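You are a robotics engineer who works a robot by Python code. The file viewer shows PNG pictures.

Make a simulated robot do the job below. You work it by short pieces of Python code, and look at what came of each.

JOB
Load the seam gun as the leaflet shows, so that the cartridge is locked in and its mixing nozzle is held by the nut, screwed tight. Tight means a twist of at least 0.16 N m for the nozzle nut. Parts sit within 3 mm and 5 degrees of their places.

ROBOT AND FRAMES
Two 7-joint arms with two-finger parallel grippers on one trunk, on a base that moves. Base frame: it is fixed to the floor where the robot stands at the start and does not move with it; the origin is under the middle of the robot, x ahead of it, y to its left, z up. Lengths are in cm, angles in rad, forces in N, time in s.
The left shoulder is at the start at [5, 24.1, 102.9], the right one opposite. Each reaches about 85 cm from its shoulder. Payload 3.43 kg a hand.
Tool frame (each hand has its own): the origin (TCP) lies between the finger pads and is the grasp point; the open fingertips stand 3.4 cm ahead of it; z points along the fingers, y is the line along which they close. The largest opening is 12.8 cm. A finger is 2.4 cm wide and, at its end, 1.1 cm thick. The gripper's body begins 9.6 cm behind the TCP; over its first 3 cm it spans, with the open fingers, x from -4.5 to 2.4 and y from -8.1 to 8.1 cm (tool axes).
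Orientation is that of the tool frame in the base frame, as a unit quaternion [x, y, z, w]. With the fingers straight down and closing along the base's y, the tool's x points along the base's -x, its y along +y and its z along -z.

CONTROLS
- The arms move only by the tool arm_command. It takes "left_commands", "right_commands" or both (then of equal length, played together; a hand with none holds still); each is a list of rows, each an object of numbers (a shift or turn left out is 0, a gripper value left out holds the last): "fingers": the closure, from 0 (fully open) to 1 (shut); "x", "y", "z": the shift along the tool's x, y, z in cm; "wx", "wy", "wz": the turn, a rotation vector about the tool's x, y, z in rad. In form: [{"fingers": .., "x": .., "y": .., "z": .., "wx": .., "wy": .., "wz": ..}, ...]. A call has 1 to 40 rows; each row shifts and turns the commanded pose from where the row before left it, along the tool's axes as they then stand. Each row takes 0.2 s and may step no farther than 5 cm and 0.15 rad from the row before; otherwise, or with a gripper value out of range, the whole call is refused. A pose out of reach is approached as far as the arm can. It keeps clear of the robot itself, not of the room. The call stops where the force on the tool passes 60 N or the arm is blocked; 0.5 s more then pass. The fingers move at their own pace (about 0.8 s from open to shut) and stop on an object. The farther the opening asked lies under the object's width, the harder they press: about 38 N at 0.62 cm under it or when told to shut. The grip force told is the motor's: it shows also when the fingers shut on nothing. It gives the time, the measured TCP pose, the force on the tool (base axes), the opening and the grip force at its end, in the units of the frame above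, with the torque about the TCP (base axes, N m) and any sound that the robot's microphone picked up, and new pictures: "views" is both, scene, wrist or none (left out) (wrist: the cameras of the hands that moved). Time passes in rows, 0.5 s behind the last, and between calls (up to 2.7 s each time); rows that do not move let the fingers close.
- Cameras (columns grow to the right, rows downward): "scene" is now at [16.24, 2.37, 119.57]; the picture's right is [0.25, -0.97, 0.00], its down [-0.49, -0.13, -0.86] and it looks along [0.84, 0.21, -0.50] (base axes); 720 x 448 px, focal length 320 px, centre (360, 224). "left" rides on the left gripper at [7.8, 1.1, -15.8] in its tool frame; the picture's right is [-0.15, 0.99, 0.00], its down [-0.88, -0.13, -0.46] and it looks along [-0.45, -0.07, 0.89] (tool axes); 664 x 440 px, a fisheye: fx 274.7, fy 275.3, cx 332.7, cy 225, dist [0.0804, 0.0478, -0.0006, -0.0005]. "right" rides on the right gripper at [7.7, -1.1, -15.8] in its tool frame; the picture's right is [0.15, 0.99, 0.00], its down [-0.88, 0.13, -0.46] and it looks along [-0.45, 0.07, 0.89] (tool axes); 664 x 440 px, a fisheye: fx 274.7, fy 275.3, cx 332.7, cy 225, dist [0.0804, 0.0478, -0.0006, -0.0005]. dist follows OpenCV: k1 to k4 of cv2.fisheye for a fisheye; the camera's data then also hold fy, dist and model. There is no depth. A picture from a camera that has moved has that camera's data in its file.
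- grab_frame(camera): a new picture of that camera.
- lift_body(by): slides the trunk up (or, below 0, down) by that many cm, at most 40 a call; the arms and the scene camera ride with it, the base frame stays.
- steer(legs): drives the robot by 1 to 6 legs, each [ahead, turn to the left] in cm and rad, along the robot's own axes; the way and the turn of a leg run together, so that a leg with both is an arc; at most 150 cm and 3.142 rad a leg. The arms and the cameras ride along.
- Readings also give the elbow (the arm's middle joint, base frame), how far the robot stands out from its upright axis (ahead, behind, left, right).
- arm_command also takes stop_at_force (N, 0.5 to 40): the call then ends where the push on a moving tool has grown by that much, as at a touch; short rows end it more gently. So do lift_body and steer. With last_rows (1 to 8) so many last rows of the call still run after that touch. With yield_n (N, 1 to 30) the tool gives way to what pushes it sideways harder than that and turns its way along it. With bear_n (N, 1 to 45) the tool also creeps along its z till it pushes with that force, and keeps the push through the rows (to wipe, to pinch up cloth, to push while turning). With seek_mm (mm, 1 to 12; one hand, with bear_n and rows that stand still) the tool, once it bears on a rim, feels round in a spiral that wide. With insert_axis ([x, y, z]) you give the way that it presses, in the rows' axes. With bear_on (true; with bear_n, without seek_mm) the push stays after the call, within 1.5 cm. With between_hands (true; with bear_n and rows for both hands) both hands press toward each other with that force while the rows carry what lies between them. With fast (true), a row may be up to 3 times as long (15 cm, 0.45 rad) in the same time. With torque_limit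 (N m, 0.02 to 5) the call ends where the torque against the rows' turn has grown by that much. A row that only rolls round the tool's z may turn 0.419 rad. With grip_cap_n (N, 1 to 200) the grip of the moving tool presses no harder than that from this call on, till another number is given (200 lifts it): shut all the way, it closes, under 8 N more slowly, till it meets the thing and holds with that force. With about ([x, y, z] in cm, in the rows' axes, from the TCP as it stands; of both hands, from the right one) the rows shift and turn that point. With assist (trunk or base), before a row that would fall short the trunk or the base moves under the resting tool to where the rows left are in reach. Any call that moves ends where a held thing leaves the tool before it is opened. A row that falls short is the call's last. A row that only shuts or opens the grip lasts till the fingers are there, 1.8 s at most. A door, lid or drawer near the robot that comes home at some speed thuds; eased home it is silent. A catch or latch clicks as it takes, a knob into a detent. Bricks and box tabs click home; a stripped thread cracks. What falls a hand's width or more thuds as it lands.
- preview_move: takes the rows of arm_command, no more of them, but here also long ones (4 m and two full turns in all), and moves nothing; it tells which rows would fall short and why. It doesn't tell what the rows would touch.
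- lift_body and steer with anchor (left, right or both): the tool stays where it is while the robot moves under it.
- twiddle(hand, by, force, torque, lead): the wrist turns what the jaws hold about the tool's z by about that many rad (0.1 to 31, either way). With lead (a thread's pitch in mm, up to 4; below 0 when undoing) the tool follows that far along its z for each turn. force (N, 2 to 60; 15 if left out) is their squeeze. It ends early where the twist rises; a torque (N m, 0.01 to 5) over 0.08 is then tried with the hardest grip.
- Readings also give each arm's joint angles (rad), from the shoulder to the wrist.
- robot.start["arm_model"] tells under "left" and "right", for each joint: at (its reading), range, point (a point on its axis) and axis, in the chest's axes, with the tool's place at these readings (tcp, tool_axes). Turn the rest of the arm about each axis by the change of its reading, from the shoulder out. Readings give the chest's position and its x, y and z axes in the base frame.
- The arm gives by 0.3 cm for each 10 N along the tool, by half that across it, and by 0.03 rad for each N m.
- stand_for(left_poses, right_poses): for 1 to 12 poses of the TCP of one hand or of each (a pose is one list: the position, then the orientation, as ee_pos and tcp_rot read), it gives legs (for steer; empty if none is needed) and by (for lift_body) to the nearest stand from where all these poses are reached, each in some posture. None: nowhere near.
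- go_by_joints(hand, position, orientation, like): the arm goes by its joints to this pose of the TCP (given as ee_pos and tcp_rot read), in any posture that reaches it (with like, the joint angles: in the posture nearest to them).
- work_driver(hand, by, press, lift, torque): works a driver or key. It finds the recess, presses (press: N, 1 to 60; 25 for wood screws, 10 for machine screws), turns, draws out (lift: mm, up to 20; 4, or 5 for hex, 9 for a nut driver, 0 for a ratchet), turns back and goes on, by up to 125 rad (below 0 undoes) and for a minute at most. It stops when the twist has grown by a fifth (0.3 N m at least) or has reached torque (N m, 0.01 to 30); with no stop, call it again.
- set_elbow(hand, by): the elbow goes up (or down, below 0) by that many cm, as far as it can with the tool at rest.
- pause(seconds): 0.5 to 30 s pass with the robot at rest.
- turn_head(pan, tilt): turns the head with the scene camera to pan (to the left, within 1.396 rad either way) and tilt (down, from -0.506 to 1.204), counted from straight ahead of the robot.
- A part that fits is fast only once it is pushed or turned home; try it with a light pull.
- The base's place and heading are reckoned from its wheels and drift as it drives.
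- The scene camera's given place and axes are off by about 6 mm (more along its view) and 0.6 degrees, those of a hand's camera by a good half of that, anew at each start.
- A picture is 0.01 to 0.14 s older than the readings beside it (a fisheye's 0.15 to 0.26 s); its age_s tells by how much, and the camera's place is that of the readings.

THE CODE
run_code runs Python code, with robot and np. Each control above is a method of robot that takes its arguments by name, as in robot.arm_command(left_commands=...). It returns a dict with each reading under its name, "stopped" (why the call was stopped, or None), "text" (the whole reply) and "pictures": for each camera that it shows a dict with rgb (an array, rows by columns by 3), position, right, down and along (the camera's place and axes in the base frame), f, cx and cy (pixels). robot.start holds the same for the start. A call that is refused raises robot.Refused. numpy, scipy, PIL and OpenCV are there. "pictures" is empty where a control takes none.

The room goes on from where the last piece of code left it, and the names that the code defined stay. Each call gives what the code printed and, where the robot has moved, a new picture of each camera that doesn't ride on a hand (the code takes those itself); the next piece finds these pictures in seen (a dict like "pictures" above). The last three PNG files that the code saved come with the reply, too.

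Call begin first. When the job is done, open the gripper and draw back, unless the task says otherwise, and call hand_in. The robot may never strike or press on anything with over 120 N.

Request:
begin()

```text
The code runs in /workdir/runs/start0.
time: 0.0
left_ee_pos: [39.29, 20.05, 110.17]
left_tcp_rot: [-0.001, 1.0, -0.001, 0.0]
left_wrist_force: [-0.6, 0.1, -0.4]
left_moment: [-0.03, 0.01, -0.03]
left_width: 12.8
left_grasp_force: 0.1
left_joint angles: [2.302, 0.675, -1.569, 1.557, 2.178, -2.011, 1.023]
left_elbow: [23.87, 41.75, 120.11]
right_ee_pos: [29.6, -7.38, 111.9]
right_tcp_rot: [0.002, 1.0, 0.001, 0.001]
right_wrist_force: [0.4, -0.8, 0.2]
right_moment: [-0.01, -0.02, -0.04]
right_width: 12.81
right_grasp_force: 0.0
right_joint angles: [2.224, 0.382, -1.227, 1.663, -0.836, 2.011, -1.574]
right_elbow: [27.98, -33.86, 121.38]
trunk travel left (down, up): [-20.0, 20.1]
robot x, y, heading: [0.15, 0.17, 0.006]
stands out: [43.9, 28.0, 48.2, 40.5]
chest position: [0.04, 0.01, 102.93]
chest axes: [[1.0, 0.0, 0.0], [0.0, 1.0, 0.0], [0.0, 0.0, 1.0]]
head pan, tilt: [0.251, 0.529]
at 0 s; pictures: scene
```

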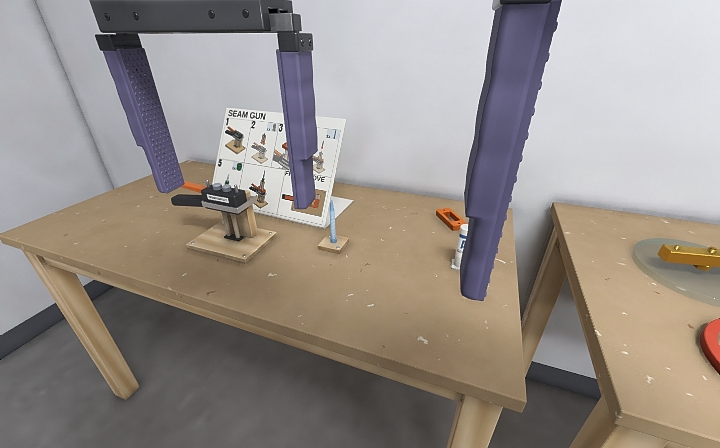

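```python
import os
from PIL import Image
print(os.getcwd())
s=robot.start
for k,v in s.items():
    if k not in('pictures','text'): print(k, v)
print({k:{kk:vv for kk,vv in v.items() if kk!='rgb'} for k,v in s['pictures'].items()})
def save(p,name,scale=1,crop=None):
    im=Image.fromarray(p['rgb'] if isinstance(p,dict) else p)
    if crop: im=im.crop(crop)
    if scale!=1: im=im.resize((int(im.width*scale),int(im.height*scale)),Image.LANCZOS)
    im.save(name+'.png')
for c in('left','right'):
    r=robot.grab_frame(camera=c)
    print(r.keys())
    p=r['pictures'][c]; print({kk:vv for kk,vv in p.items() if kk!='rgb'})
    save(p,c,1.5)
```

```text
/workdir/runs/start0
stopped None
time 0.0
left_ee_pos [39.29, 20.05, 110.17]
left_tcp_rot [-0.001, 1.0, -0.001, 0.0]
left_wrist_force [-0.6, 0.1, -0.4]
left_moment [-0.03, 0.01, -0.03]
left_width 12.8
left_grasp_force 0.1
left_joint angles [2.302, 0.675, -1.569, 1.557, 2.178, -2.011, 1.023]
left_elbow [23.87, 41.75, 120.11]
right_ee_pos [29.6, -7.38, 111.9]
right_tcp_rot [0.002, 1.0, 0.001, 0.001]
right_wrist_force [0.4, -0.8, 0.2]
right_moment [-0.01, -0.02, -0.04]
right_width 12.81
right_grasp_force 0.0
right_joint angles [2.224, 0.382, -1.227, 1.663, -0.836, 2.011, -1.574]
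right_elbow [27.98, -33.86, 121.38]
trunk travel left (down, up) [-20.0, 20.1]
robot x, y, heading [0.15, 0.17, 0.006]
stands out [43.9, 28.0, 48.2, 40.5]
chest position [0.04, 0.01, 102.93]
chest axes [[1.0, 0.0, 0.0], [0.0, 1.0, 0.0], [0.0, 0.0, 1.0]]
head pan, tilt [0.251, 0.529]
arm_model {'left': {'at': [2.30279, 0.67527, -1.56905, 1.55683, 2.17852, -2.0101, 1.02329], 'range': [[-1.15192, 2.96706], [-0.40143, 2.56563], [-2.56563, 2.56563], [0.03491, 2.51327], [-2.86234, 2.86234], [-2.00713, 2.00713], [-3.00197, 3.00197]], 'point': [[5.0, 17.67, 0.0], [5.0, 24.11, 0.0], [10.4, 29.93, 4.85], [23.93, 41.93, 17.01], [29.6, 35.79, 22.14], [39.23, 20.05, 30.83], [39.23, 20.04, 25.33]], 'axis': [[0.0, -1.0, 0.0], [-0.6684, 0.0, 0.7438], [-0.5806, -0.625, -0.5217], [0.6692, -0.0014, -0.7431], [-0.4718, 0.7718, -0.4263], [-0.8534, -0.5212, 0.0009], [0.0002, 0.0015, 1.0]], 'slides': [False, False, False, False, False, False, False], 'tcp': [39.23, 20.01, 7.23], 'tool_axes': [[-1.0, -0.0007, 0.0002], [-0.0007, 1.0, -0.0015], [-0.0002, -0.0015, -1.0]]}, 'right': {'at': [2.22425, 0.38153, -1.22644, 1.66347, -0.83601, 2.00992, -1.57429], 'range': [[-1.15192, 2.96706], [-0.40143, 2.56563], [-2.56563, 2.56563], [0.03491, 2.51327], [-2.86234, 2.86234], [-2.00713, 2.00713], [-3.00197, 3.00197]], 'point': [[5.0, -17.68, 0.0], [5.0, -24.12, 0.0], [11.85, -27.58, 5.25], [27.99, -33.91, 18.45], [29.51, -25.81, 23.76], [29.6, -7.36, 32.47], [29.6, -7.35, 26.97]], 'axis': [[0.0, -1.0, 0.0], [0.608, 0.0, -0.794], [0.7369, -0.3723, 0.5643], [-0.6721, -0.3133, 0.6709], [0.0044, 0.9044, 0.4268], [-1.0, 0.0049, -0.0001], [0.0001, 0.0017, -1.0]], 'slides': [False, False, False, False, False, False, False], 'tcp': [29.6, -7.32, 8.87], 'tool_axes': [[-1.0, 0.0015, -0.0001], [0.0015, 1.0, 0.0017],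 [0.0001, 0.0017, -1.0]]}}
{'scene': {'position': array([ 16.24,   2.37, 119.57]), 'right': array([ 0.2484, -0.9687,  0.    ]), 'down': array([-0.4884, -0.1252, -0.8636]), 'along': array([ 0.8365,  0.2145, -0.5042]), 'f': 320.0, 'cx': 360.0, 'cy': 224.0, 'age_s': 0.111}, 'right': {'position': array([ 21.85,  -8.52, 127.58]), 'right': array([-0.1447,  0.9894,  0.0016]), 'down': array([0.8811, 0.1282, 0.4552]), 'along': array([ 0.4503,  0.0673, -0.8904]), 'f': 274.7, 'cx': 332.7, 'cy': 225.0, 'fy': 275.3, 'dist': array([ 0.0804,  0.0478, -0.0006, -0.0005]), 'model': 'fisheye', 'age_s': 0.202}, 'left': {'position': array([ 31.47,  21.12, 125.92]), 'right': array([ 0.1452,  0.9894, -0.0012]), 'down': array([ 0.8808, -0.1287,  0.4556]), 'along': array([ 0.4506, -0.0672, -0.8902]), 'f': 274.7, 'cx': 332.7, 'cy': 225.0, 'fy': 275.3, 'dist': array([ 0.0804,  0.0478, -0.0006, -0.0005]), 'model': 'fisheye', 'age_s': 0.178}}
dict_keys(['stopped', 'text', 'taken', 'pictures'])
{'position': array([ 31.47,  21.12, 125.92]), 'right': array([ 0.1452,  0.9894, -0.0012]), 'down': array([ 0.8808, -0.1287,  0.4556]), 'along': array([ 0.4506, -0.0672, -0.8902]), 'f': 274.7, 'cx': 332.7, 'cy': 225.0, 'fy': 275.3, 'dist': array([ 0.0804,  0.0478, -0.0006, -0.0005]), 'model': 'fisheye', 'age_s': 0.178}
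dict_keys(['stopped', 'text', 'taken', 'pictures'])
{'position': array([ 21.85,  -8.52, 127.58]), 'right': array([-0.1447,  0.9894,  0.0016]), 'down': array([0.8811, 0.1282, 0.4552]), 'along': array([ 0.4503,  0.0673, -0.8904]), 'f': 274.7, 'cx': 332.7, 'cy': 225.0, 'fy': 275.3, 'dist': array([ 0.0804,  0.0478, -0.0006, -0.0005]), 'model': 'fisheye', 'age_s': 0.202}
at 0 s; pictures: left.png, right.png
```

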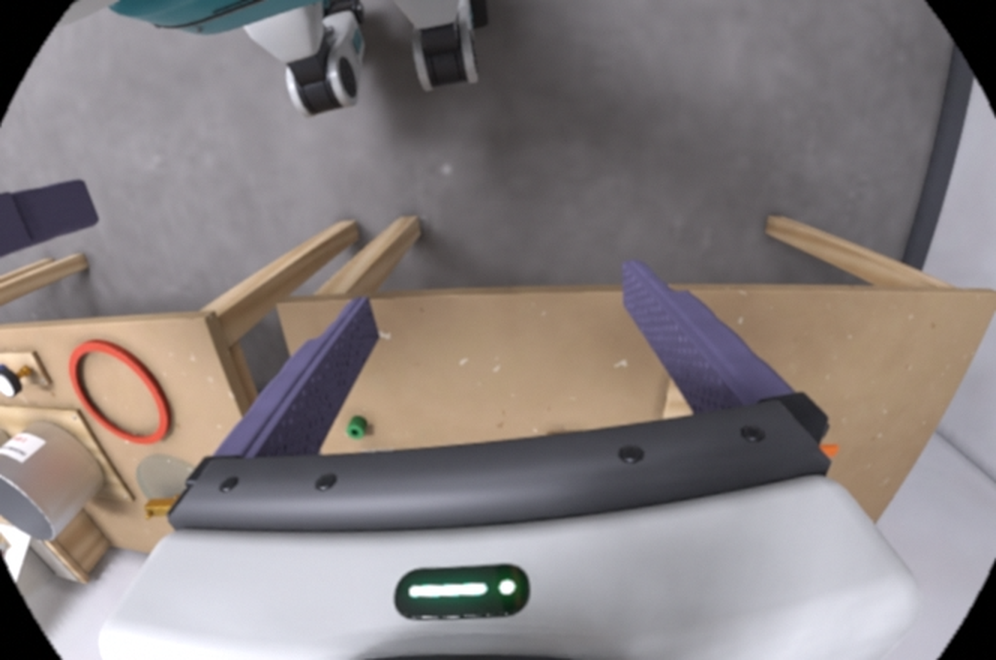

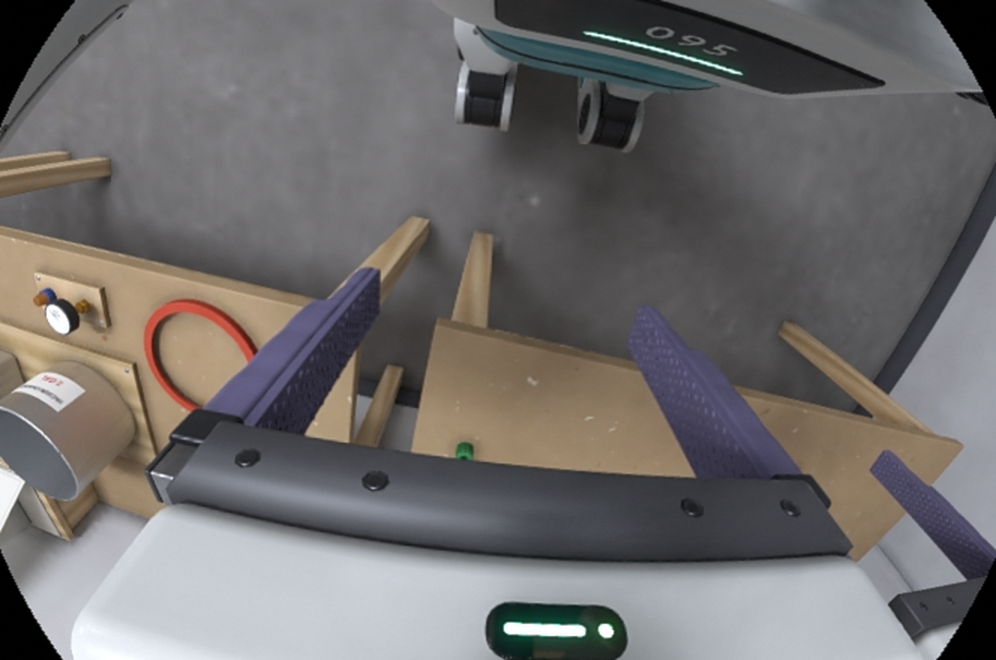

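```python
import cv2
from scipy.spatial.transform import Rotation as Rot
np.set_printoptions(precision=3,suppress=True)
def ray(p,u,v):
    if p.get('model')=='fisheye':
        K=np.array([[p['f'],0,p['cx']],[0,p['fy'],p['cy']],[0,0,1.]])
        x,y=(u-p['cx'])/p['f'],(v-p['cy'])/p['fy']
        td=np.hypot(x,y); k=p['dist']; t=td
        for i in range(30):
            f=t*(1+k[0]*t**2+k[1]*t**4+k[2]*t**6+k[3]*t**8)-td
            df=1+3*k[0]*t**2+5*k[1]*t**4+7*k[2]*t**6+9*k[3]*t**8
            t-=f/df
        s=np.sin(t)/td if td>1e-9 else 1
        d=np.array([x*s,y*s,np.cos(t)])
    else:
        d=np.array([(u-p['cx'])/p['f'],(v-p['cy'])/p['f'],1.])
    w=d[0]*np.array(p['right'])+d[1]*np.array(p['down'])+d[2]*np.array(p['along'])
    return np.array(p['position'],float),w/np.linalg.norm(w)
def proj(p,X):
    X=np.atleast_2d(np.array(X,float))-p['position']
    x,y,z=X@p['right'],X@p['down'],X@p['along']
    if p.get('model')=='fisheye':
        r=np.hypot(x,y); t=np.arctan2(r,z); k=p['dist']
        td=t*(1+k[0]*t**2+k[1]*t**4+k[2]*t**6+k[3]*t**8)
        s=td/np.maximum(r,1e-9)
        o=np.stack([p['cx']+p['f']*x*s,p['cy']+p['fy']*y*s],1)
    else: o=np.stack([p['cx']+p['f']*x/z,p['cy']+p['f']*y/z],1)
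    return o if len(o)>1 else o[0]
def tri(*obs):
    A=np.zeros((3,3));b=np.zeros(3);R=[]
    for p,u,v in obs:
        o,d=ray(p,u,v);M=np.eye(3)-np.outer(d,d);A+=M;b+=M@o;R.append((o,M))
    X=np.linalg.solve(A,b)
    return X,[round(float(np.linalg.norm(M@(X-o))),2) for o,M in R]
def onz(p,u,v,z):
    o,d=ray(p,u,v);return o+d*(z-o[2])/d[2]
P0=robot.start['pictures']
L0=robot.grab_frame(camera='left')['pictures']['left'];R0=robot.grab_frame(camera='right')['pictures']['right'];S0=P0['scene']
print('front right corner',tri((S0,526,402),(L0,278/1.5,301/1.5),(R0,438/1.5,319/1.5)))
print('front left corner',tri((S0,0,234),(R0,962/1.5,444/1.5)))
print('nut',tri((L0,357/1.5,428/1.5),(R0,464/1.5,451/1.5)))
```

```text
front right corner (array([ 47.047, -13.451,  75.06 ]), [0.51, 0.35, 0.26])
front left corner (array([ 58.269, 103.676,  78.654]), [0.44, 0.44])
nut (array([69.245, -7.345, 76.56 ]), [0.08, 0.08])
at 0 s; pictures: none, as the robot has not moved
```

```python
ST={k:v for k,v in robot.start.items()}
def upd(r):
    for k,v in r.items():
        if k not in ('pictures','text'): ST[k]=v
    return r
def pose(h): return np.array(ST[h+'_ee_pos'],float),Rot.from_quat(ST[h+'_tcp_rot'])
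def brief(r,h=None):
    for hh in ([h] if h else ['left','right']):
        if hh+'_ee_pos' in r:
            print(hh,'pos',r[hh+'_ee_pos'],'q',r[hh+'_tcp_rot'],'F',r[hh+'_wrist_force'],'M',r[hh+'_moment'],'w',r[hh+'_width'],'g',r[hh+'_grasp_force'])
    ex={k:v for k,v in r.items() if k not in ('pictures','text','time','chest position','chest axes','stands out','head pan, tilt','robot x, y, heading','trunk travel left (down, up)') and not k.startswith(('left_','right_')) and v is not None}
    print(' t',r.get('time'),ex)
def rows_to(p0,R0,p1,R1,step=4.,astep=0.13,fingers=None,n=None):
    d=np.array(p1,float)-p0; rv=(R0.inv()*R1).as_rotvec()
    if n is None: n=int(max(1,np.ceil(np.linalg.norm(d)/step),np.ceil(np.linalg.norm(rv)/astep)))
    rows=[]
    for i in range(n):
        Ri=R0*Rot.from_rotvec(rv*i/n); s=Ri.inv().apply(d/n); w=rv/n
        row=dict(x=float(s[0]),y=float(s[1]),z=float(s[2]),wx=float(w[0]),wy=float(w[1]),wz=float(w[2]))
        if fingers is not None: row['fingers']=fingers
        rows.append(row)
    return rows
def move(h,p=None,R=None,d=None,step=4.,astep=0.13,fingers=None,quiet=False,check=True,**kw):
    p0,R0=pose(h)
    p1=p0.copy() if p is None else np.array(p,float)
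    if d is not None: p1=p1+np.array(d,float)
    R1=R0 if R is None else R
    rows=rows_to(p0,R0,p1,R1,step,astep,fingers)
    r=None
    for i in range(0,len(rows),40):
        r=upd(robot.arm_command(**{h+'_commands':rows[i:i+40]},**kw))
        if r['stopped']: break
    if not quiet: brief(r,h)
    return r
def prev(h,p,R):
    p0,R0=pose(h)
    rows=rows_to(p0,R0,p,R,4,0.13)
    r=robot.preview_move(**{h+'_commands':rows[:40]}); print(r['text'])
def grab(c): return robot.grab_frame(camera=c)['pictures'][c]
def frame(z,y=None,x=None):
    z=np.array(z,float);z/=np.linalg.norm(z)
    if y is not None:
        y=np.array(y,float);y-=z*(y@z);y/=np.linalg.norm(y);x=np.cross(y,z)
    else:
        x=np.array(x,float);x-=z*(x@z);x/=np.linalg.norm(x);y=np.cross(z,x)
    return Rot.from_matrix(np.stack([x,y,z],1))
DOWN=frame([0,0,-1],[0,1,0])
for nm,uv in dict(gun=(232,245),noz=(333,245),cart=(460,266),orange=(450,220),leaf=(322,227)).items(): print(nm,onz(S0,*uv,75))
prev('left',[30,48,108],DOWN); prev('right',[28,-32,108],DOWN)
```

```text
gun [72.27  49.554 75.   ]
noz [78.5   25.257 75.   ]
cart [77.588 -5.183 75.   ]
orange [98.665 -2.723 75.   ]
leaf [86.051 30.937 75.   ]
left hand would fall short: row 6, 7, 8 (row 6: joint 1, 6 at its end (1 is at the shoulder); short by 2.2 cm and 0.0 rad; another posture of the arm reaches the last pose; with assist the robot looks for a place from which the rows are in reach)
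every row is in reach
at 0 s; pictures: scene
```

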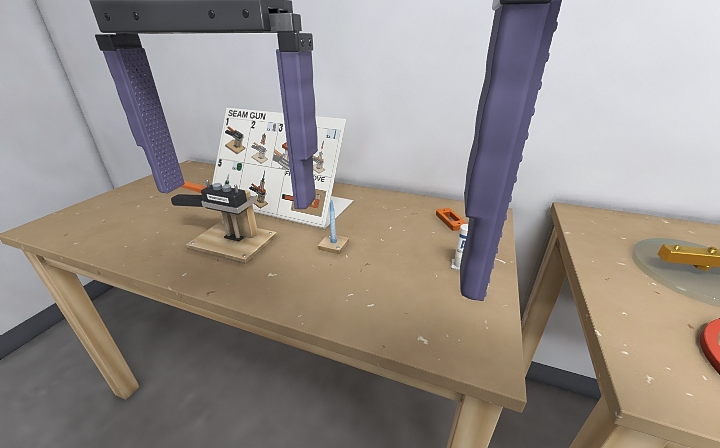

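```python
prev('left',[32,52,98],DOWN); prev('right',[30,-35,100],DOWN)
prev('left',[36,45,98],DOWN)
r=move('right',[30,-33,102],DOWN)
```

```text
left hand would fall short: row 8, 9 (row 8: joint 1, 6 at its end (1 is at the shoulder); short by 2.9 cm and 0.0 rad; another posture of the arm reaches the last pose; with assist the robot looks for a place from which the rows are in reach)
every row is in reach
every row is in reach
right pos [30.09, -33.06, 101.73] q [0.0, 1.0, 0.003, 0.0] F [0.0, -0.5, -0.3] M [-0.01, 0.02, 0.04] w 12.81 g 0.0
 t 1.9 {"right joints allow a turn about the tool's z of": [5.236, -0.698]}
at 2 s; pictures: scene
```

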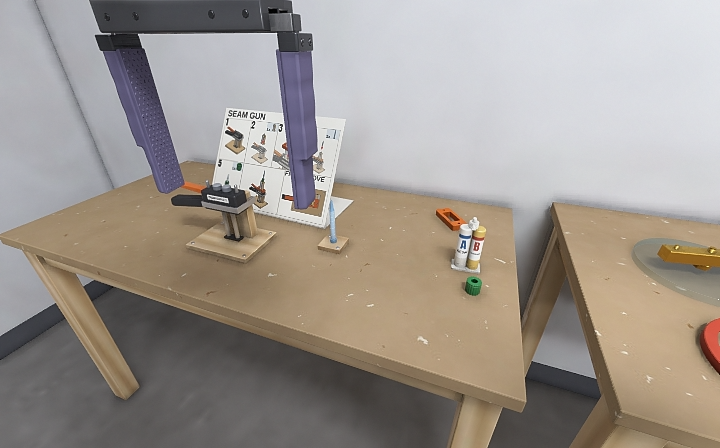

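```python
r=move('left',[33,46,97],DOWN)
print(r['stands out'])
print('wheel',onz(L0,320/1.5,110/1.5,3),onz(L0,448/1.5,88/1.5,3),onz(R0,485/1.5,128/1.5,3),onz(R0,610/1.5,148/1.5,3))
print('legs',onz(L0,772/1.5,222/1.5,0),onz(L0,415/1.5,222/1.5,0),onz(L0,352/1.5,226/1.5,0))
r=upd(robot.turn_head(pan=1.35,tilt=0.7)); save(r['pictures']['scene'],'a')
r=upd(robot.turn_head(pan=-1.3,tilt=0.7)); save(r['pictures']['scene'],'b')
r=upd(robot.turn_head(pan=0.35,tilt=0.45)); S1=r['pictures']['scene']; save(S1,'c',4,(170,100,440,280))
```

```text
left pos [32.99, 45.97, 97.04] q [0.0, 1.0, -0.002, -0.001] F [0.5, 0.6, -0.2] M [-0.01, 0.0, -0.01] w 12.8 g 0.0
 t 4.0 {"left joints allow a turn about the tool's z of": [3.316, -2.618]}
[37.6, 28.0, 60.8, 59.5]
wheel [ 13.693 -28.46    3.   ] [15.536  9.114  3.   ] [ 19.5   -12.696   3.   ] [18.981 23.924  3.   ]
legs [ 65.456 108.595  -0.   ] [51.957 -8.238  0.   ] [ 49.508 -28.549   0.   ]
at 11 s; pictures: scene, a.png, b.png, c.png
```

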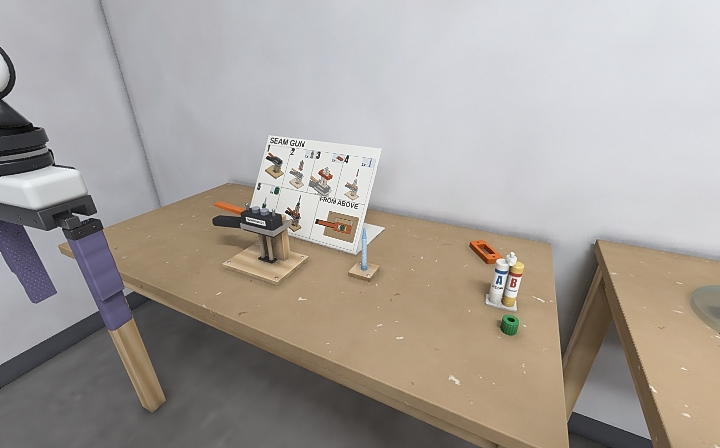

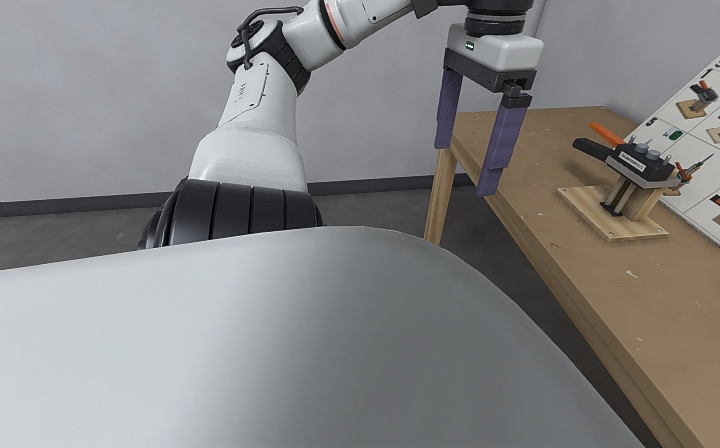

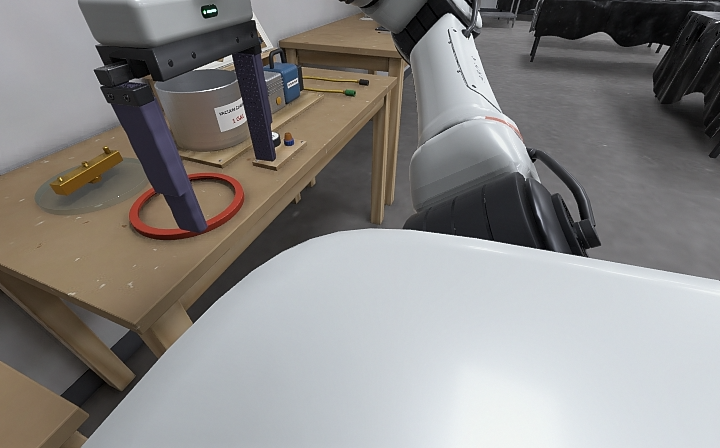

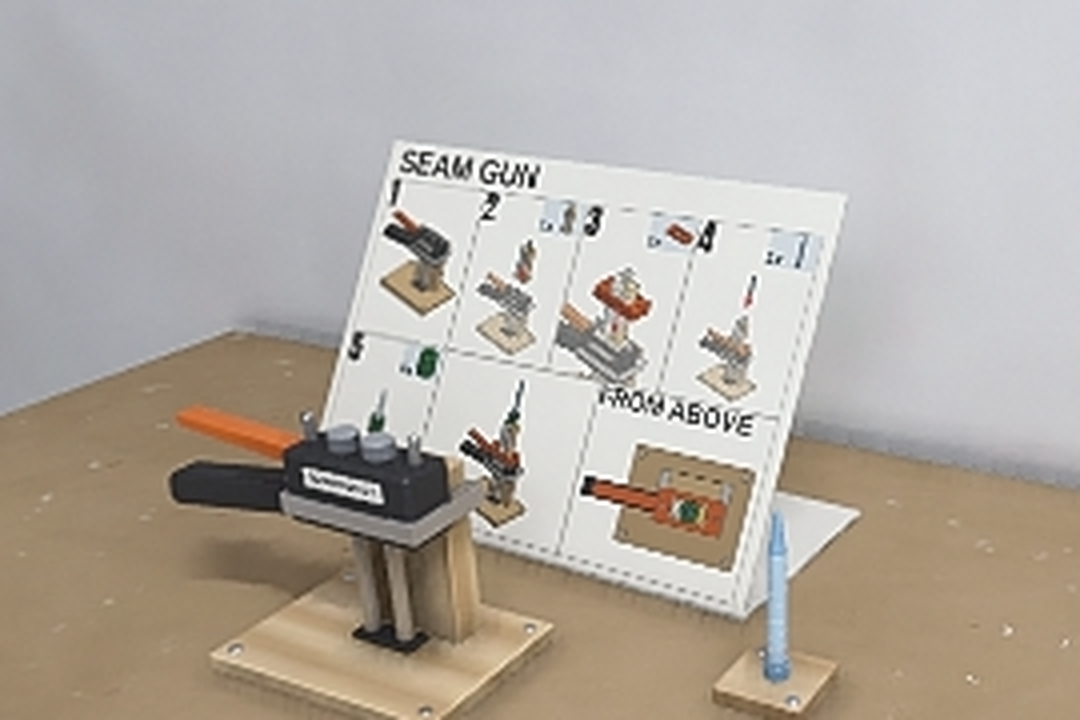

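```python
for uv in [(0,234),(526,402),(512,208),(188,161),(260,318)]: print(uv,onz(S0,*uv,75))
for uv in [(60,243),(551,244),(228,183),(300,352)]: print(uv,onz(S1,*uv,75))
for uv in [(278,301),(500,288),(700,284),(990,290)]: print('L',onz(L0,uv[0]/1.5,uv[1]/1.5,75))
for uv in [(438,319),(620,357),(760,392),(962,444)]: print('R',onz(R0,uv[0]/1.5,uv[1]/1.5,75))
print('second table',onz(R0,340/1.5,300/1.5,75),onz(R0,10/1.5,230/1.5,75),onz(L0,205/1.5,314/1.5,75))
print('gun base',[onz(S1,170+u/4,100+v/4,76.5) for u,v in [(211,655),(553,625),(430,722)]])
print('leaflet',[onz(S1,170+u/4,100+v/4,75) for u,v in [(742,617),(478,553)]])
print(r['text'])
```

```text
(0, 234) [ 61.699 111.48   75.   ]
(526, 402) [ 47.642 -13.82   75.   ]
(512, 208) [110.878 -20.772  75.   ]
(188, 161) [122.823 103.709  75.   ]
(260, 318) [52.431 30.624 75.   ]
(60, 243) [ 62.308 112.722  75.   ]
(551, 244) [110.479 -20.685  75.   ]
(228, 183) [122.898 104.461  75.   ]
(300, 352) [51.261 27.576 75.   ]
L [ 46.909 -13.083  75.   ]
L [50.058 18.457 75.   ]
L [53.063 45.945 75.   ]
L [ 60.621 108.291  75.   ]
R [ 46.788 -13.48   75.   ]
R [49.076 13.923 75.   ]
R [52.384 41.466 75.   ]
R [ 61.196 113.228  75.   ]
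second table [ 45.784 -27.78   75.   ] [ 39.897 -92.264  75.   ] [ 46.756 -26.638  75.   ]
gun base [array([67.888, 58.84 , 76.5  ]), array([78.4  , 40.461, 76.5  ]), array([66.545, 42.026, 76.5  ])]
leaflet [array([85.859, 30.157, 75.   ]), array([87.646, 51.85 , 75.   ])]
time: 10.6
left_ee_pos: [32.98, 45.95, 97.09]
left_tcp_rot: [0.0, 1.0, -0.001, 0.0]
left_wrist_force: [-0.7, 0.6, 0.4]
left_moment: [-0.01, 0.0, -0.02]
left_width: 12.8
left_grasp_force: 0.0
left_joint angles: [2.852, 1.464, -2.34, 1.862, 1.838, -2.021, 0.41]
left_elbow: [7.62, 54.77, 107.16]
right_ee_pos: [30.11, -33.01, 101.77]
right_tcp_rot: [0.001, 1.0, 0.0, 0.0]
right_wrist_force: [-0.1, -0.2, 0.2]
right_moment: [0.01, 0.0, 0.0]
right_width: 12.81
right_grasp_force: 0.0
right_joint angles: [2.475, 1.26, -1.772, 2.059, -0.986, 2.009, -2.236]
right_elbow: [12.29, -52.83, 111.47]
trunk travel left (down, up): [-20.0, 20.1]
robot x, y, heading: [0.15, 0.17, 0.006]
stands out: [37.6, 28.0, 60.8, 59.5]
chest position: [0.04, 0.04, 103.03]
chest axes: [[1.0, 0.0, 0.0], [0.0, 1.0, 0.0], [0.0, 0.0, 1.0]]
head pan, tilt: [0.351, 0.452]
at 11 s; pictures: none, as the robot has not moved
```

```python
r=upd(robot.lift_body(by=8)); brief(r)
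r=upd(robot.steer(legs=[[0,0.95],[31,0],[0,-1.07]])); brief(r); print(r['robot x, y, heading'],r['stands out'])
r=upd(robot.turn_head(pan=0.0,tilt=0.7)); S2=r['pictures']['scene']
```

```text
left pos [33.11, 45.99, 104.9] q [-0.001, 1.0, -0.001, -0.001] F [0.7, 0.0, 1.1] M [0.0, 0.0, -0.02] w 12.8 g 0.2
right pos [30.1, -33.04, 109.82] q [0.001, 1.0, 0.0, 0.0] F [-0.1, -0.8, 0.4] M [0.0, -0.03, -0.02] w 12.81 g 0.1
 t 12.1 {}
left pos [55.44, 67.1, 104.93] q [0.053, 0.999, -0.001, -0.001] F [0.1, -0.1, -0.1] M [-0.01, -0.02, 0.0] w 12.8 g 0.0
right pos [44.41, -11.21, 109.88] q [0.054, 0.999, 0.001, 0.0] F [0.4, -0.1, -1.0] M [-0.02, 0.01, -0.02] w 12.81 g 0.0
 t 19.4 {}
[17.9, 24.7, -0.103] [37.5, 28.0, 60.8, 59.5]
at 21 s; pictures: scene
```

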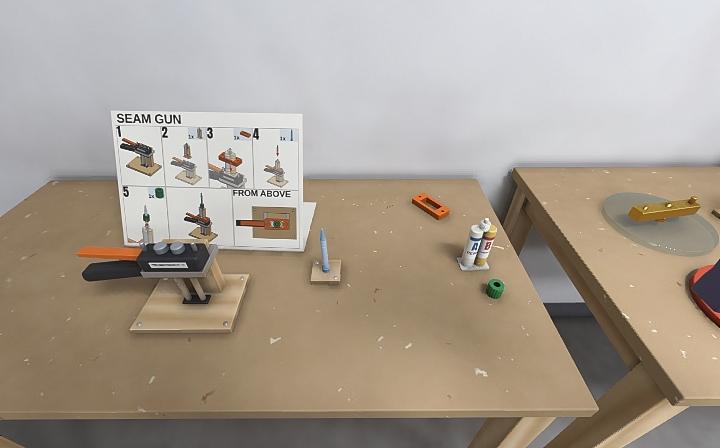

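```python
save(S2,'c',5,(105,105,315,255))
L1=grab('left');R1=grab('right');save(L1,'a',1.5);save(R1,'b',1.5)
```

```text
at 21 s; pictures: c.png, a.png, b.png
```

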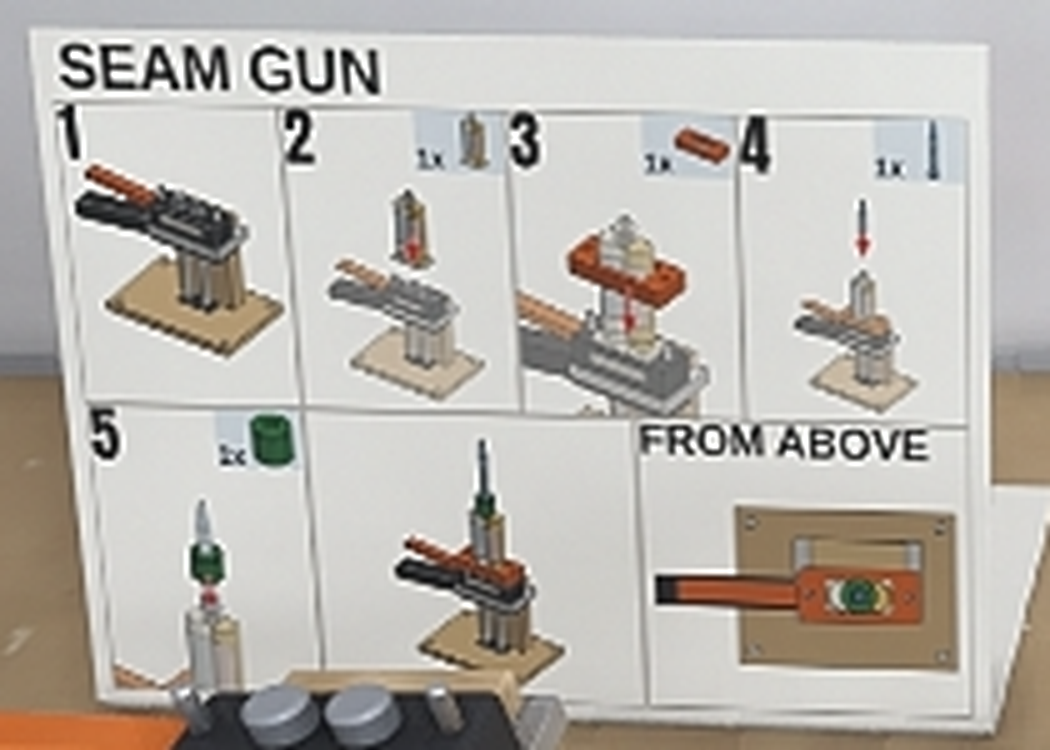

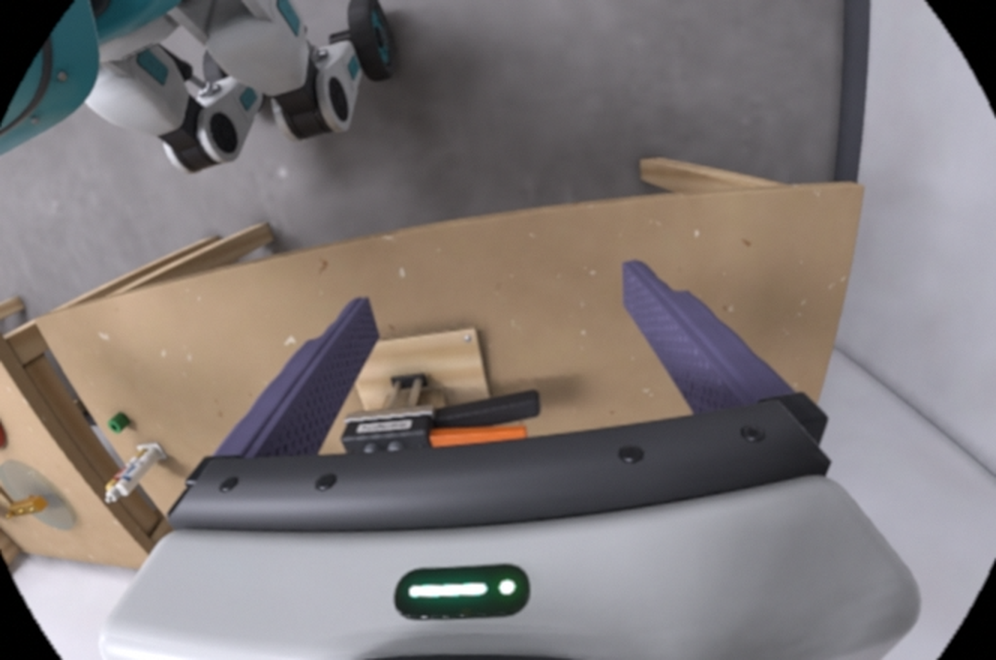

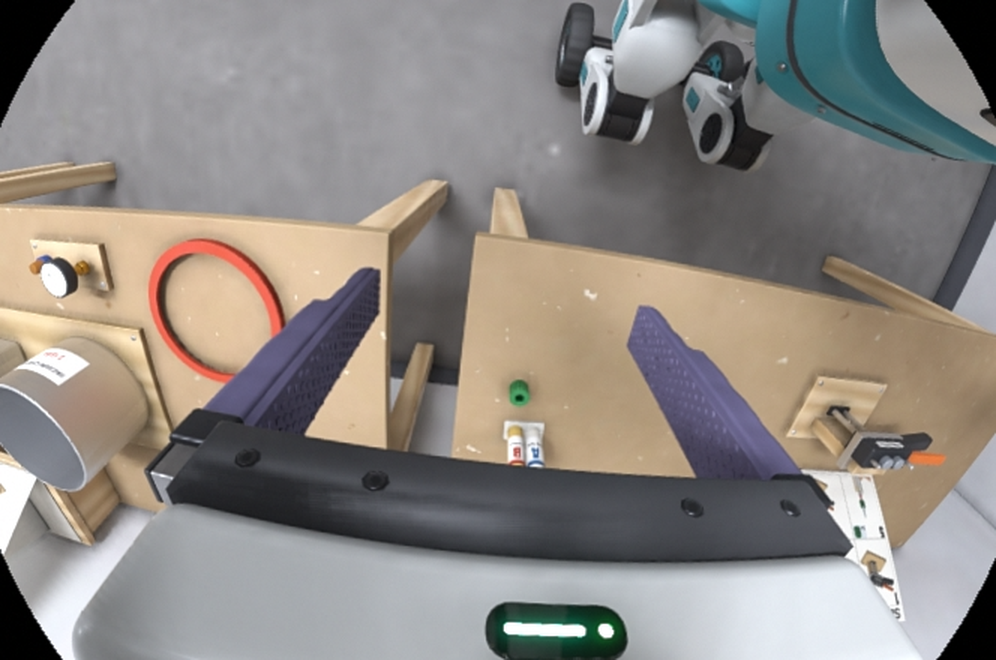

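```python
print('knee R',tri((L1,192/1.5,170/1.5),(R1,632/1.5,143/1.5)))
print('knee L',tri((L1,310/1.5,138/1.5),(R1,740/1.5,170/1.5)))
for z in (75,85,95):
    print(z,'belly',onz(R1,900/1.5,145/1.5,z),onz(R1,800/1.5,110/1.5,z),onz(L1,80/1.5,105/1.5,z),onz(L1,30/1.5,140/1.5,z))
print([onz(S2,*uv,75) for uv in [(598,410),(360,411),(10,412)]])
```

```text
knee R (array([35.268, 12.651, 49.143]), [0.2, 0.2])
knee L (array([37.923, 36.731, 46.425]), [0.14, 0.14])
75 belly [29.8   44.953 75.   ] [28.591 26.507 75.   ] [25.889 20.213 75.   ] [25.602  8.704 75.   ]
85 belly [31.116 33.79  85.   ] [30.147 18.99  85.   ] [30.71  30.822 85.   ] [30.485 21.82  85.   ]
95 belly [32.433 22.627 95.   ] [31.702 11.474 95.   ] [35.53  41.431 95.   ] [35.368 34.936 95.   ]
[array([ 48.378, -13.503,  75.   ]), array([51.905, 21.316, 75.   ]), array([57.131, 72.289, 75.   ])]
at 21 s; pictures: none, as the robot has not moved
```

```python
r=upd(robot.steer(legs=[[11,0]])); brief(r); print(r['robot x, y, heading'],r['stands out'])
S3=r['pictures']['scene']
r=upd(robot.turn_head(pan=0.35,tilt=0.6)); S4=r['pictures']['scene']
save(S3,'a',5,(410,190,590,380))
print(ST['left_joint angles'],ST['right_joint angles'])
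```

```text
left pos [66.31, 65.99, 105.14] q [0.052, 0.999, -0.001, -0.002] F [0.8, 0.5, 0.1] M [0.01, 0.02, 0.02] w 12.8 g 0.1
right pos [55.24, -12.24, 109.63] q [0.053, 0.999, 0.001, -0.002] F [-0.4, -0.1, -0.1] M [-0.01, 0.01, 0.01] w 12.81 g 0.1
 t 22.1 {}
[28.52, 23.76, -0.102] [37.6, 28.0, 60.8, 59.5]
[2.913, 1.463, -2.41, 1.864, 1.84, -2.012, 0.407] [2.463, 1.262, -1.763, 2.061, -0.991, 2.009, -2.234]
at 23 s; pictures: scene, a.png
```

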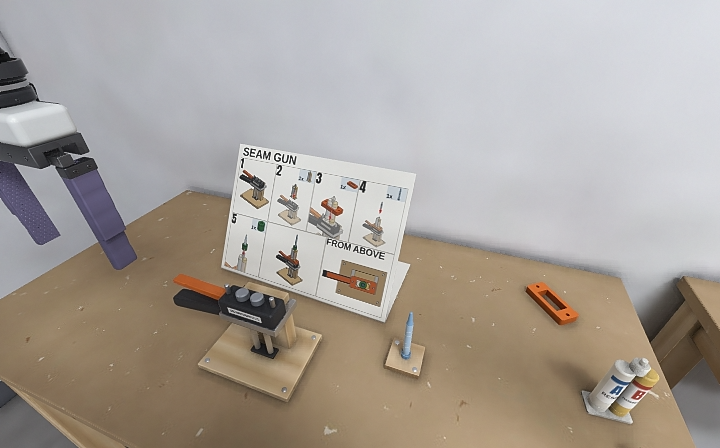

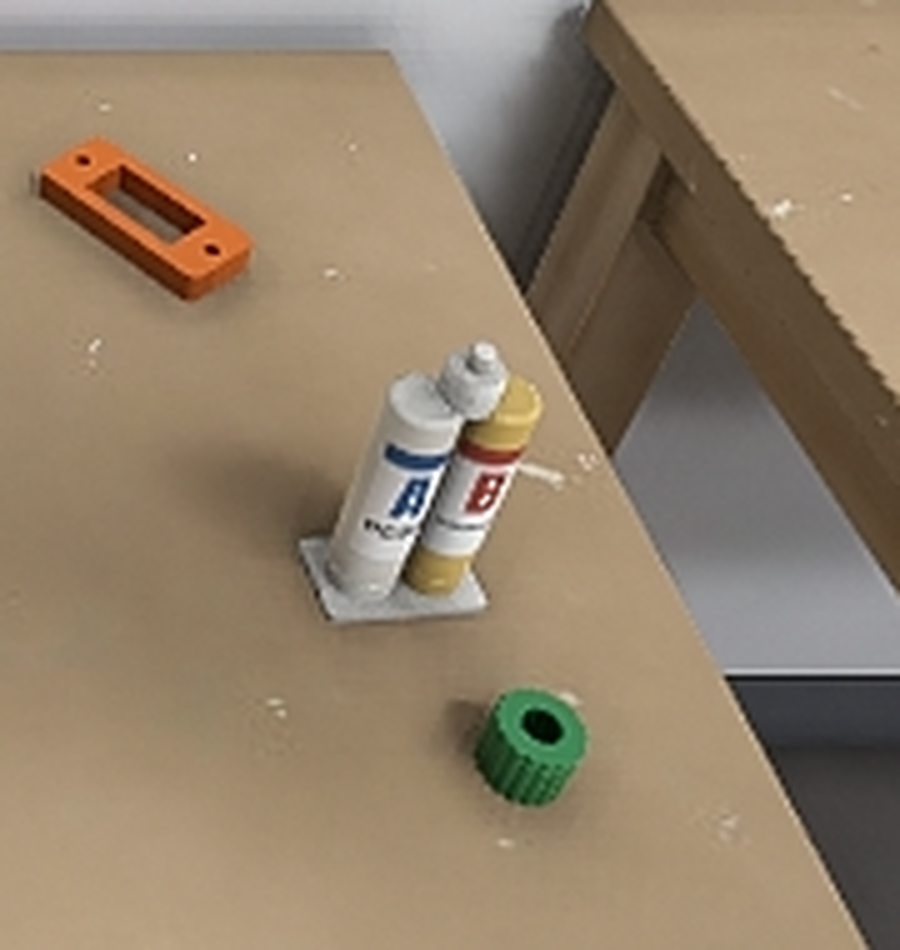

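```python
from scipy.optimize import least_squares
AM=robot.start['arm_model']
def fk_chest(h,q,allp=False):
    m=AM[h];R=np.eye(3);t=np.zeros(3);pts=[]
    for i in range(7):
        a=np.array(m['axis'][i]);a=a/np.linalg.norm(a);p=np.array(m['point'][i])
        pts.append(R@p+t)
        Ri=Rot.from_rotvec(a*(q[i]-m['at'][i])).as_matrix()
        t=R@(p-Ri@p)+t;R=R@Ri
    P=R@np.array(m['tcp'])+t;Rt=R@np.array(m['tool_axes']).T
    return (P,Rt,pts) if allp else (P,Rt)
def chest(): return np.array(ST['chest position']),np.array(ST['chest axes']).T
def fk(h,q,ch=None):
    c,C=ch or chest();P,Rt,pts=fk_chest(h,q,True);return C@P+c,Rot.from_matrix(C@Rt),[C@p+c for p in pts]
def ik(h,p,R,n=12,ch=None,seed=0,q0=None):
    c,C=ch or chest();pc=C.T@(np.array(p,float)-c);Rc=C.T@R.as_matrix()
    rg=np.array(AM[h]['range']);lo,hi=rg[:,0],rg[:,1];mid=(lo+hi)/2;half=(hi-lo)/2
    rs=np.random.RandomState(seed);out=[]
    def f(q):
        P,Rt=fk_chest(h,q)
        return np.r_[P-pc,30*Rot.from_matrix(Rt.T@Rc).as_rotvec(),0.3*((q-mid)/half)**3]
    for i in range(n):
        qs=np.clip(q0,lo+.01,hi-.01) if (q0 is not None and i==0) else mid+half*rs.uniform(-.7,.7,7)
        s=least_squares(f,qs,bounds=(lo,hi),max_nfev=60)
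        e=np.linalg.norm(s.fun[:6])
        if e<0.4 and not any(np.abs(s.x-o[1]).max()<0.3 for o in out): out.append((float(np.min(np.minimum(s.x-lo,hi-s.x))),s.x))
    out.sort(key=lambda o:-o[0]);return out
def showik(h,p,R,ch=None,n=10):
    o=ik(h,p,R,n=n,ch=ch)
    for m,q in o[:4]: print('  ',h,'margin %.2f'%m,q.round(2),'elbow',fk(h,q,ch)[2][3].round(0))
    if not o: print('   none')
    return o
print(fk('left',ST['left_joint angles'])[0],ST['left_ee_pos'],ST['chest position'],ST['chest axes'])
print('leaflet TL',tri((S2,111,111),(S4,240,143),(S1,268.5,135)))
print('leaflet TR',tri((S2,302.5,114),(S4,416,175),(S1,381.5,148)))
print('leaflet BR',tri((S2,304,251),(S4,386,321),(S1,355.5,254)))
print('gun pinR',tri((S2,192.5,243.5),(S4,271,298),(S1,274,209.5)))
print('gun pinL',tri((S2,141,243.5),(S4,227,286),(S1,247,204)))
print('noz tip',tri((S2,323,229),(S4,411,313),(S1,364.5,227)))
print('cart tip',tri((S2,486,220),(S3,410+483/5,190+352/5),(S1,512,255)))
Rv=frame([0.85,-0.09,-0.5],x=[0,0,1])
o=showik('left',[78,45,99],Rv)
```

```text
[ 66.349  65.866 104.948] [66.33, 65.99, 105.17] [28.73, 23.66, 111.04] [[0.9945, -0.1048, 0.0], [0.1048, 0.9945, 0.0], [0.0, 0.0, 1.0]]
leaflet TL (array([108.464,  70.101, 100.311]), [0.18, 0.29, 0.26])
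leaflet TR (array([101.228,  28.343, 100.572]), [0.03, 0.23, 0.23])
leaflet BR (array([87.005, 30.557, 74.33 ]), [0.08, 0.08, 0.04])
gun pinR (array([74.101, 46.342, 90.518]), [0.13, 0.24, 0.23])
gun pinL (array([74.644, 54.328, 90.648]), [0.06, 0.1, 0.16])
noz tip (array([79.54 , 25.522, 86.933]), [0.14, 0.22, 0.12])
cart tip (array([79.673, -6.648, 86.126]), [0.07, 0.08, 0.1])
   none
at 23 s; pictures: none, as the robot has not moved
```

```python
Rv=frame([0.8,-0.11,-0.55],x=[0,0,1])
o=showik('left',[87,50,97],Rv,n=20)
Rv2=frame([0.8,-0.11,-0.55],x=[0,0,-1])
o2=showik('left',[87,50,103],Rv2,n=10)
print(ST['left_joint angles'])
```

```text
left margin 0.34 [ 1.08  1.31 -1.06  2.17 -2.41  1.03  0.98] elbow [ 48.  75. 107.]
   left margin 0.34 [ 0.8   1.24 -0.72  2.17 -2.42  1.1   0.89] elbow [ 48.  75. 104.]
   left margin 0.34 [-0.66  2.    0.48  2.17 -2.49  0.72  1.46] elbow [ 49.  74. 121.]
   left margin 0.34 [ 1.31  1.33 -1.31  2.17  0.73 -0.99 -2.1 ] elbow [ 48.  76. 109.]
   left margin 0.36 [ 1.57  1.32 -1.38  2.16 -2.21  1.08 -2.19] elbow [ 49.  76. 111.]
   left margin 0.36 [-0.45  2.04  0.44  2.16 -2.2   0.72 -1.86] elbow [ 47.  73. 124.]
   left margin 0.36 [ 1.04  1.24 -0.77  2.16  0.89 -1.22  0.83] elbow [ 50.  75. 106.]
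   left margin 0.36 [ 0.64  0.81 -0.15  2.16  0.7  -1.56  0.49] elbow [53. 68. 95.]
[2.913, 1.463, -2.41, 1.864, 1.84, -2.012, 0.407]
at 23 s; pictures: none, as the robot has not moved
```

```python
def gj(h,p,R,like=None):
    kw={} if like is None else dict(like=[float(x) for x in like])
    r=upd(robot.go_by_joints(hand=h,position=[float(x) for x in p],orientation=[float(x) for x in R.as_quat()],**kw)); brief(r,h); print(r[h+'_joint angles'],r[h+'_elbow']); return r
r=gj('left',[86,54,106],Rv,[1.31,1.33,-1.31,2.17,0.73,-0.99,-2.1])
L2=grab('left');save(L2,'a',2)
```

```text
left pos [86.04, 53.94, 106.0] q [0.883, -0.059, 0.465, 0.032] F [0.7, 0.0, -0.1] M [0.05, 0.05, 0.02] w 12.8 g 0.1
 t 27.2 {}
[1.623, 1.422, -1.33, 2.129, 1.089, -1.073, -2.351] [45.74, 76.88, 111.86]
at 27 s; pictures: scene, a.png
```

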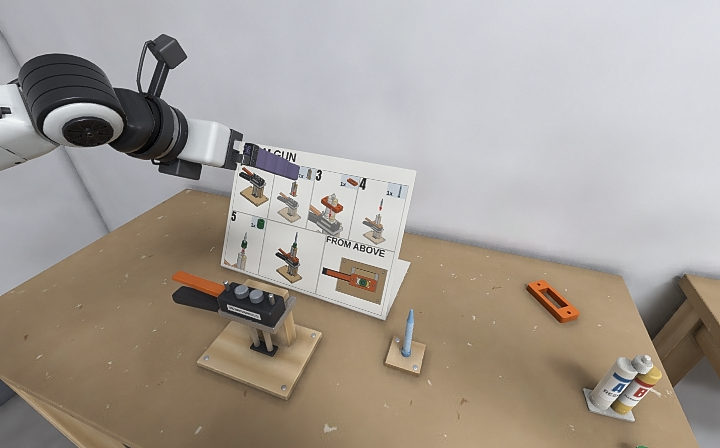

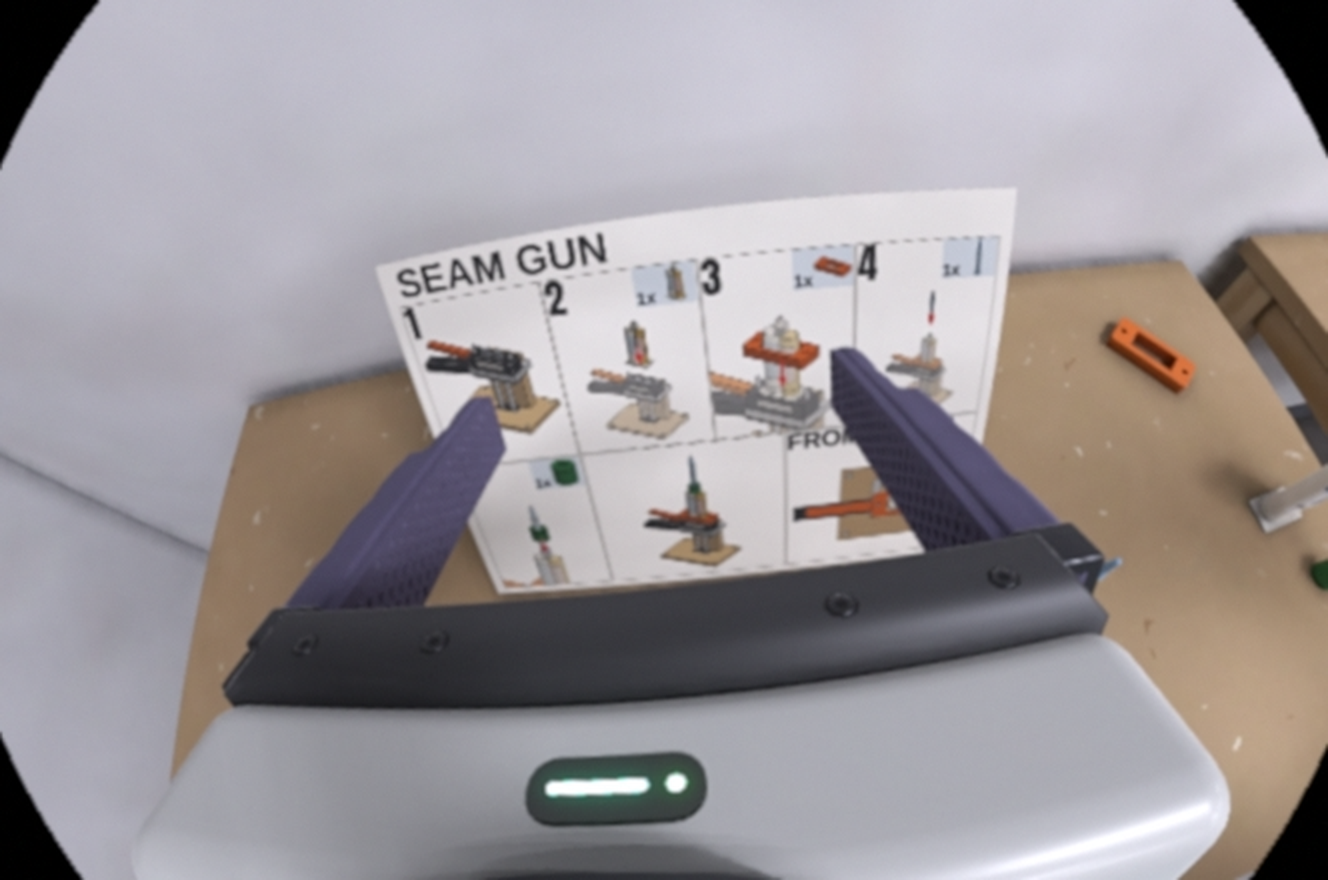

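```python
Rv=frame([0.72,-0.12,-0.68],x=[0,0,1])
r=move('left',[91,46,96],Rv,step=2.5)
def avg(c,n=4):
    ps=[grab(c) for i in range(n)];p=dict(ps[-1]);p['rgb']=np.mean([q['rgb'].astype(float) for q in ps],0).round().astype(np.uint8);return p
def virt(p,target,fov_cm,size=(1000,750),up=(0,0,1),sharp=0):
    o=np.array(p['position'],float);z=np.array(target,float)-o;D=np.linalg.norm(z);z/=D
    x=np.cross(z,np.array(up,float));x/=np.linalg.norm(x);y=np.cross(z,x)
    W,H=size;f=W*D/fov_cm
    u,v=np.meshgrid(np.arange(W)-W/2,np.arange(H)-H/2)
    X=o+(u[...,None]*x+v[...,None]*y)/f+z
    uv=proj(p,X.reshape(-1,3)).reshape(H,W,2).astype(np.float32)
    src=p['rgb']
    if sharp: src=cv2.addWeighted(src,1+sharp,cv2.GaussianBlur(src,(0,0),1.2),-sharp,0)
    im=cv2.remap(src,uv[...,0],uv[...,1],cv2.INTER_CUBIC)
    return dict(rgb=im,position=o,right=x,down=y,along=z,f=f,cx=W/2,cy=H/2)
L3=avg('left');save(L3,'a',2)
save(virt(L3,[100,46,92],34,(1300,900),sharp=1.2),'b')
```

```text
left pos [91.02, 46.15, 95.98] q [0.912, -0.076, 0.401, 0.032] F [0.0, -0.4, -0.1] M [-0.02, -0.01, -0.01] w 12.8 g 0.1
 t 28.9 {"left joints allow a turn about the tool's z of": [0.873, -6.283]}
at 29 s; pictures: scene, a.png, b.png
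```

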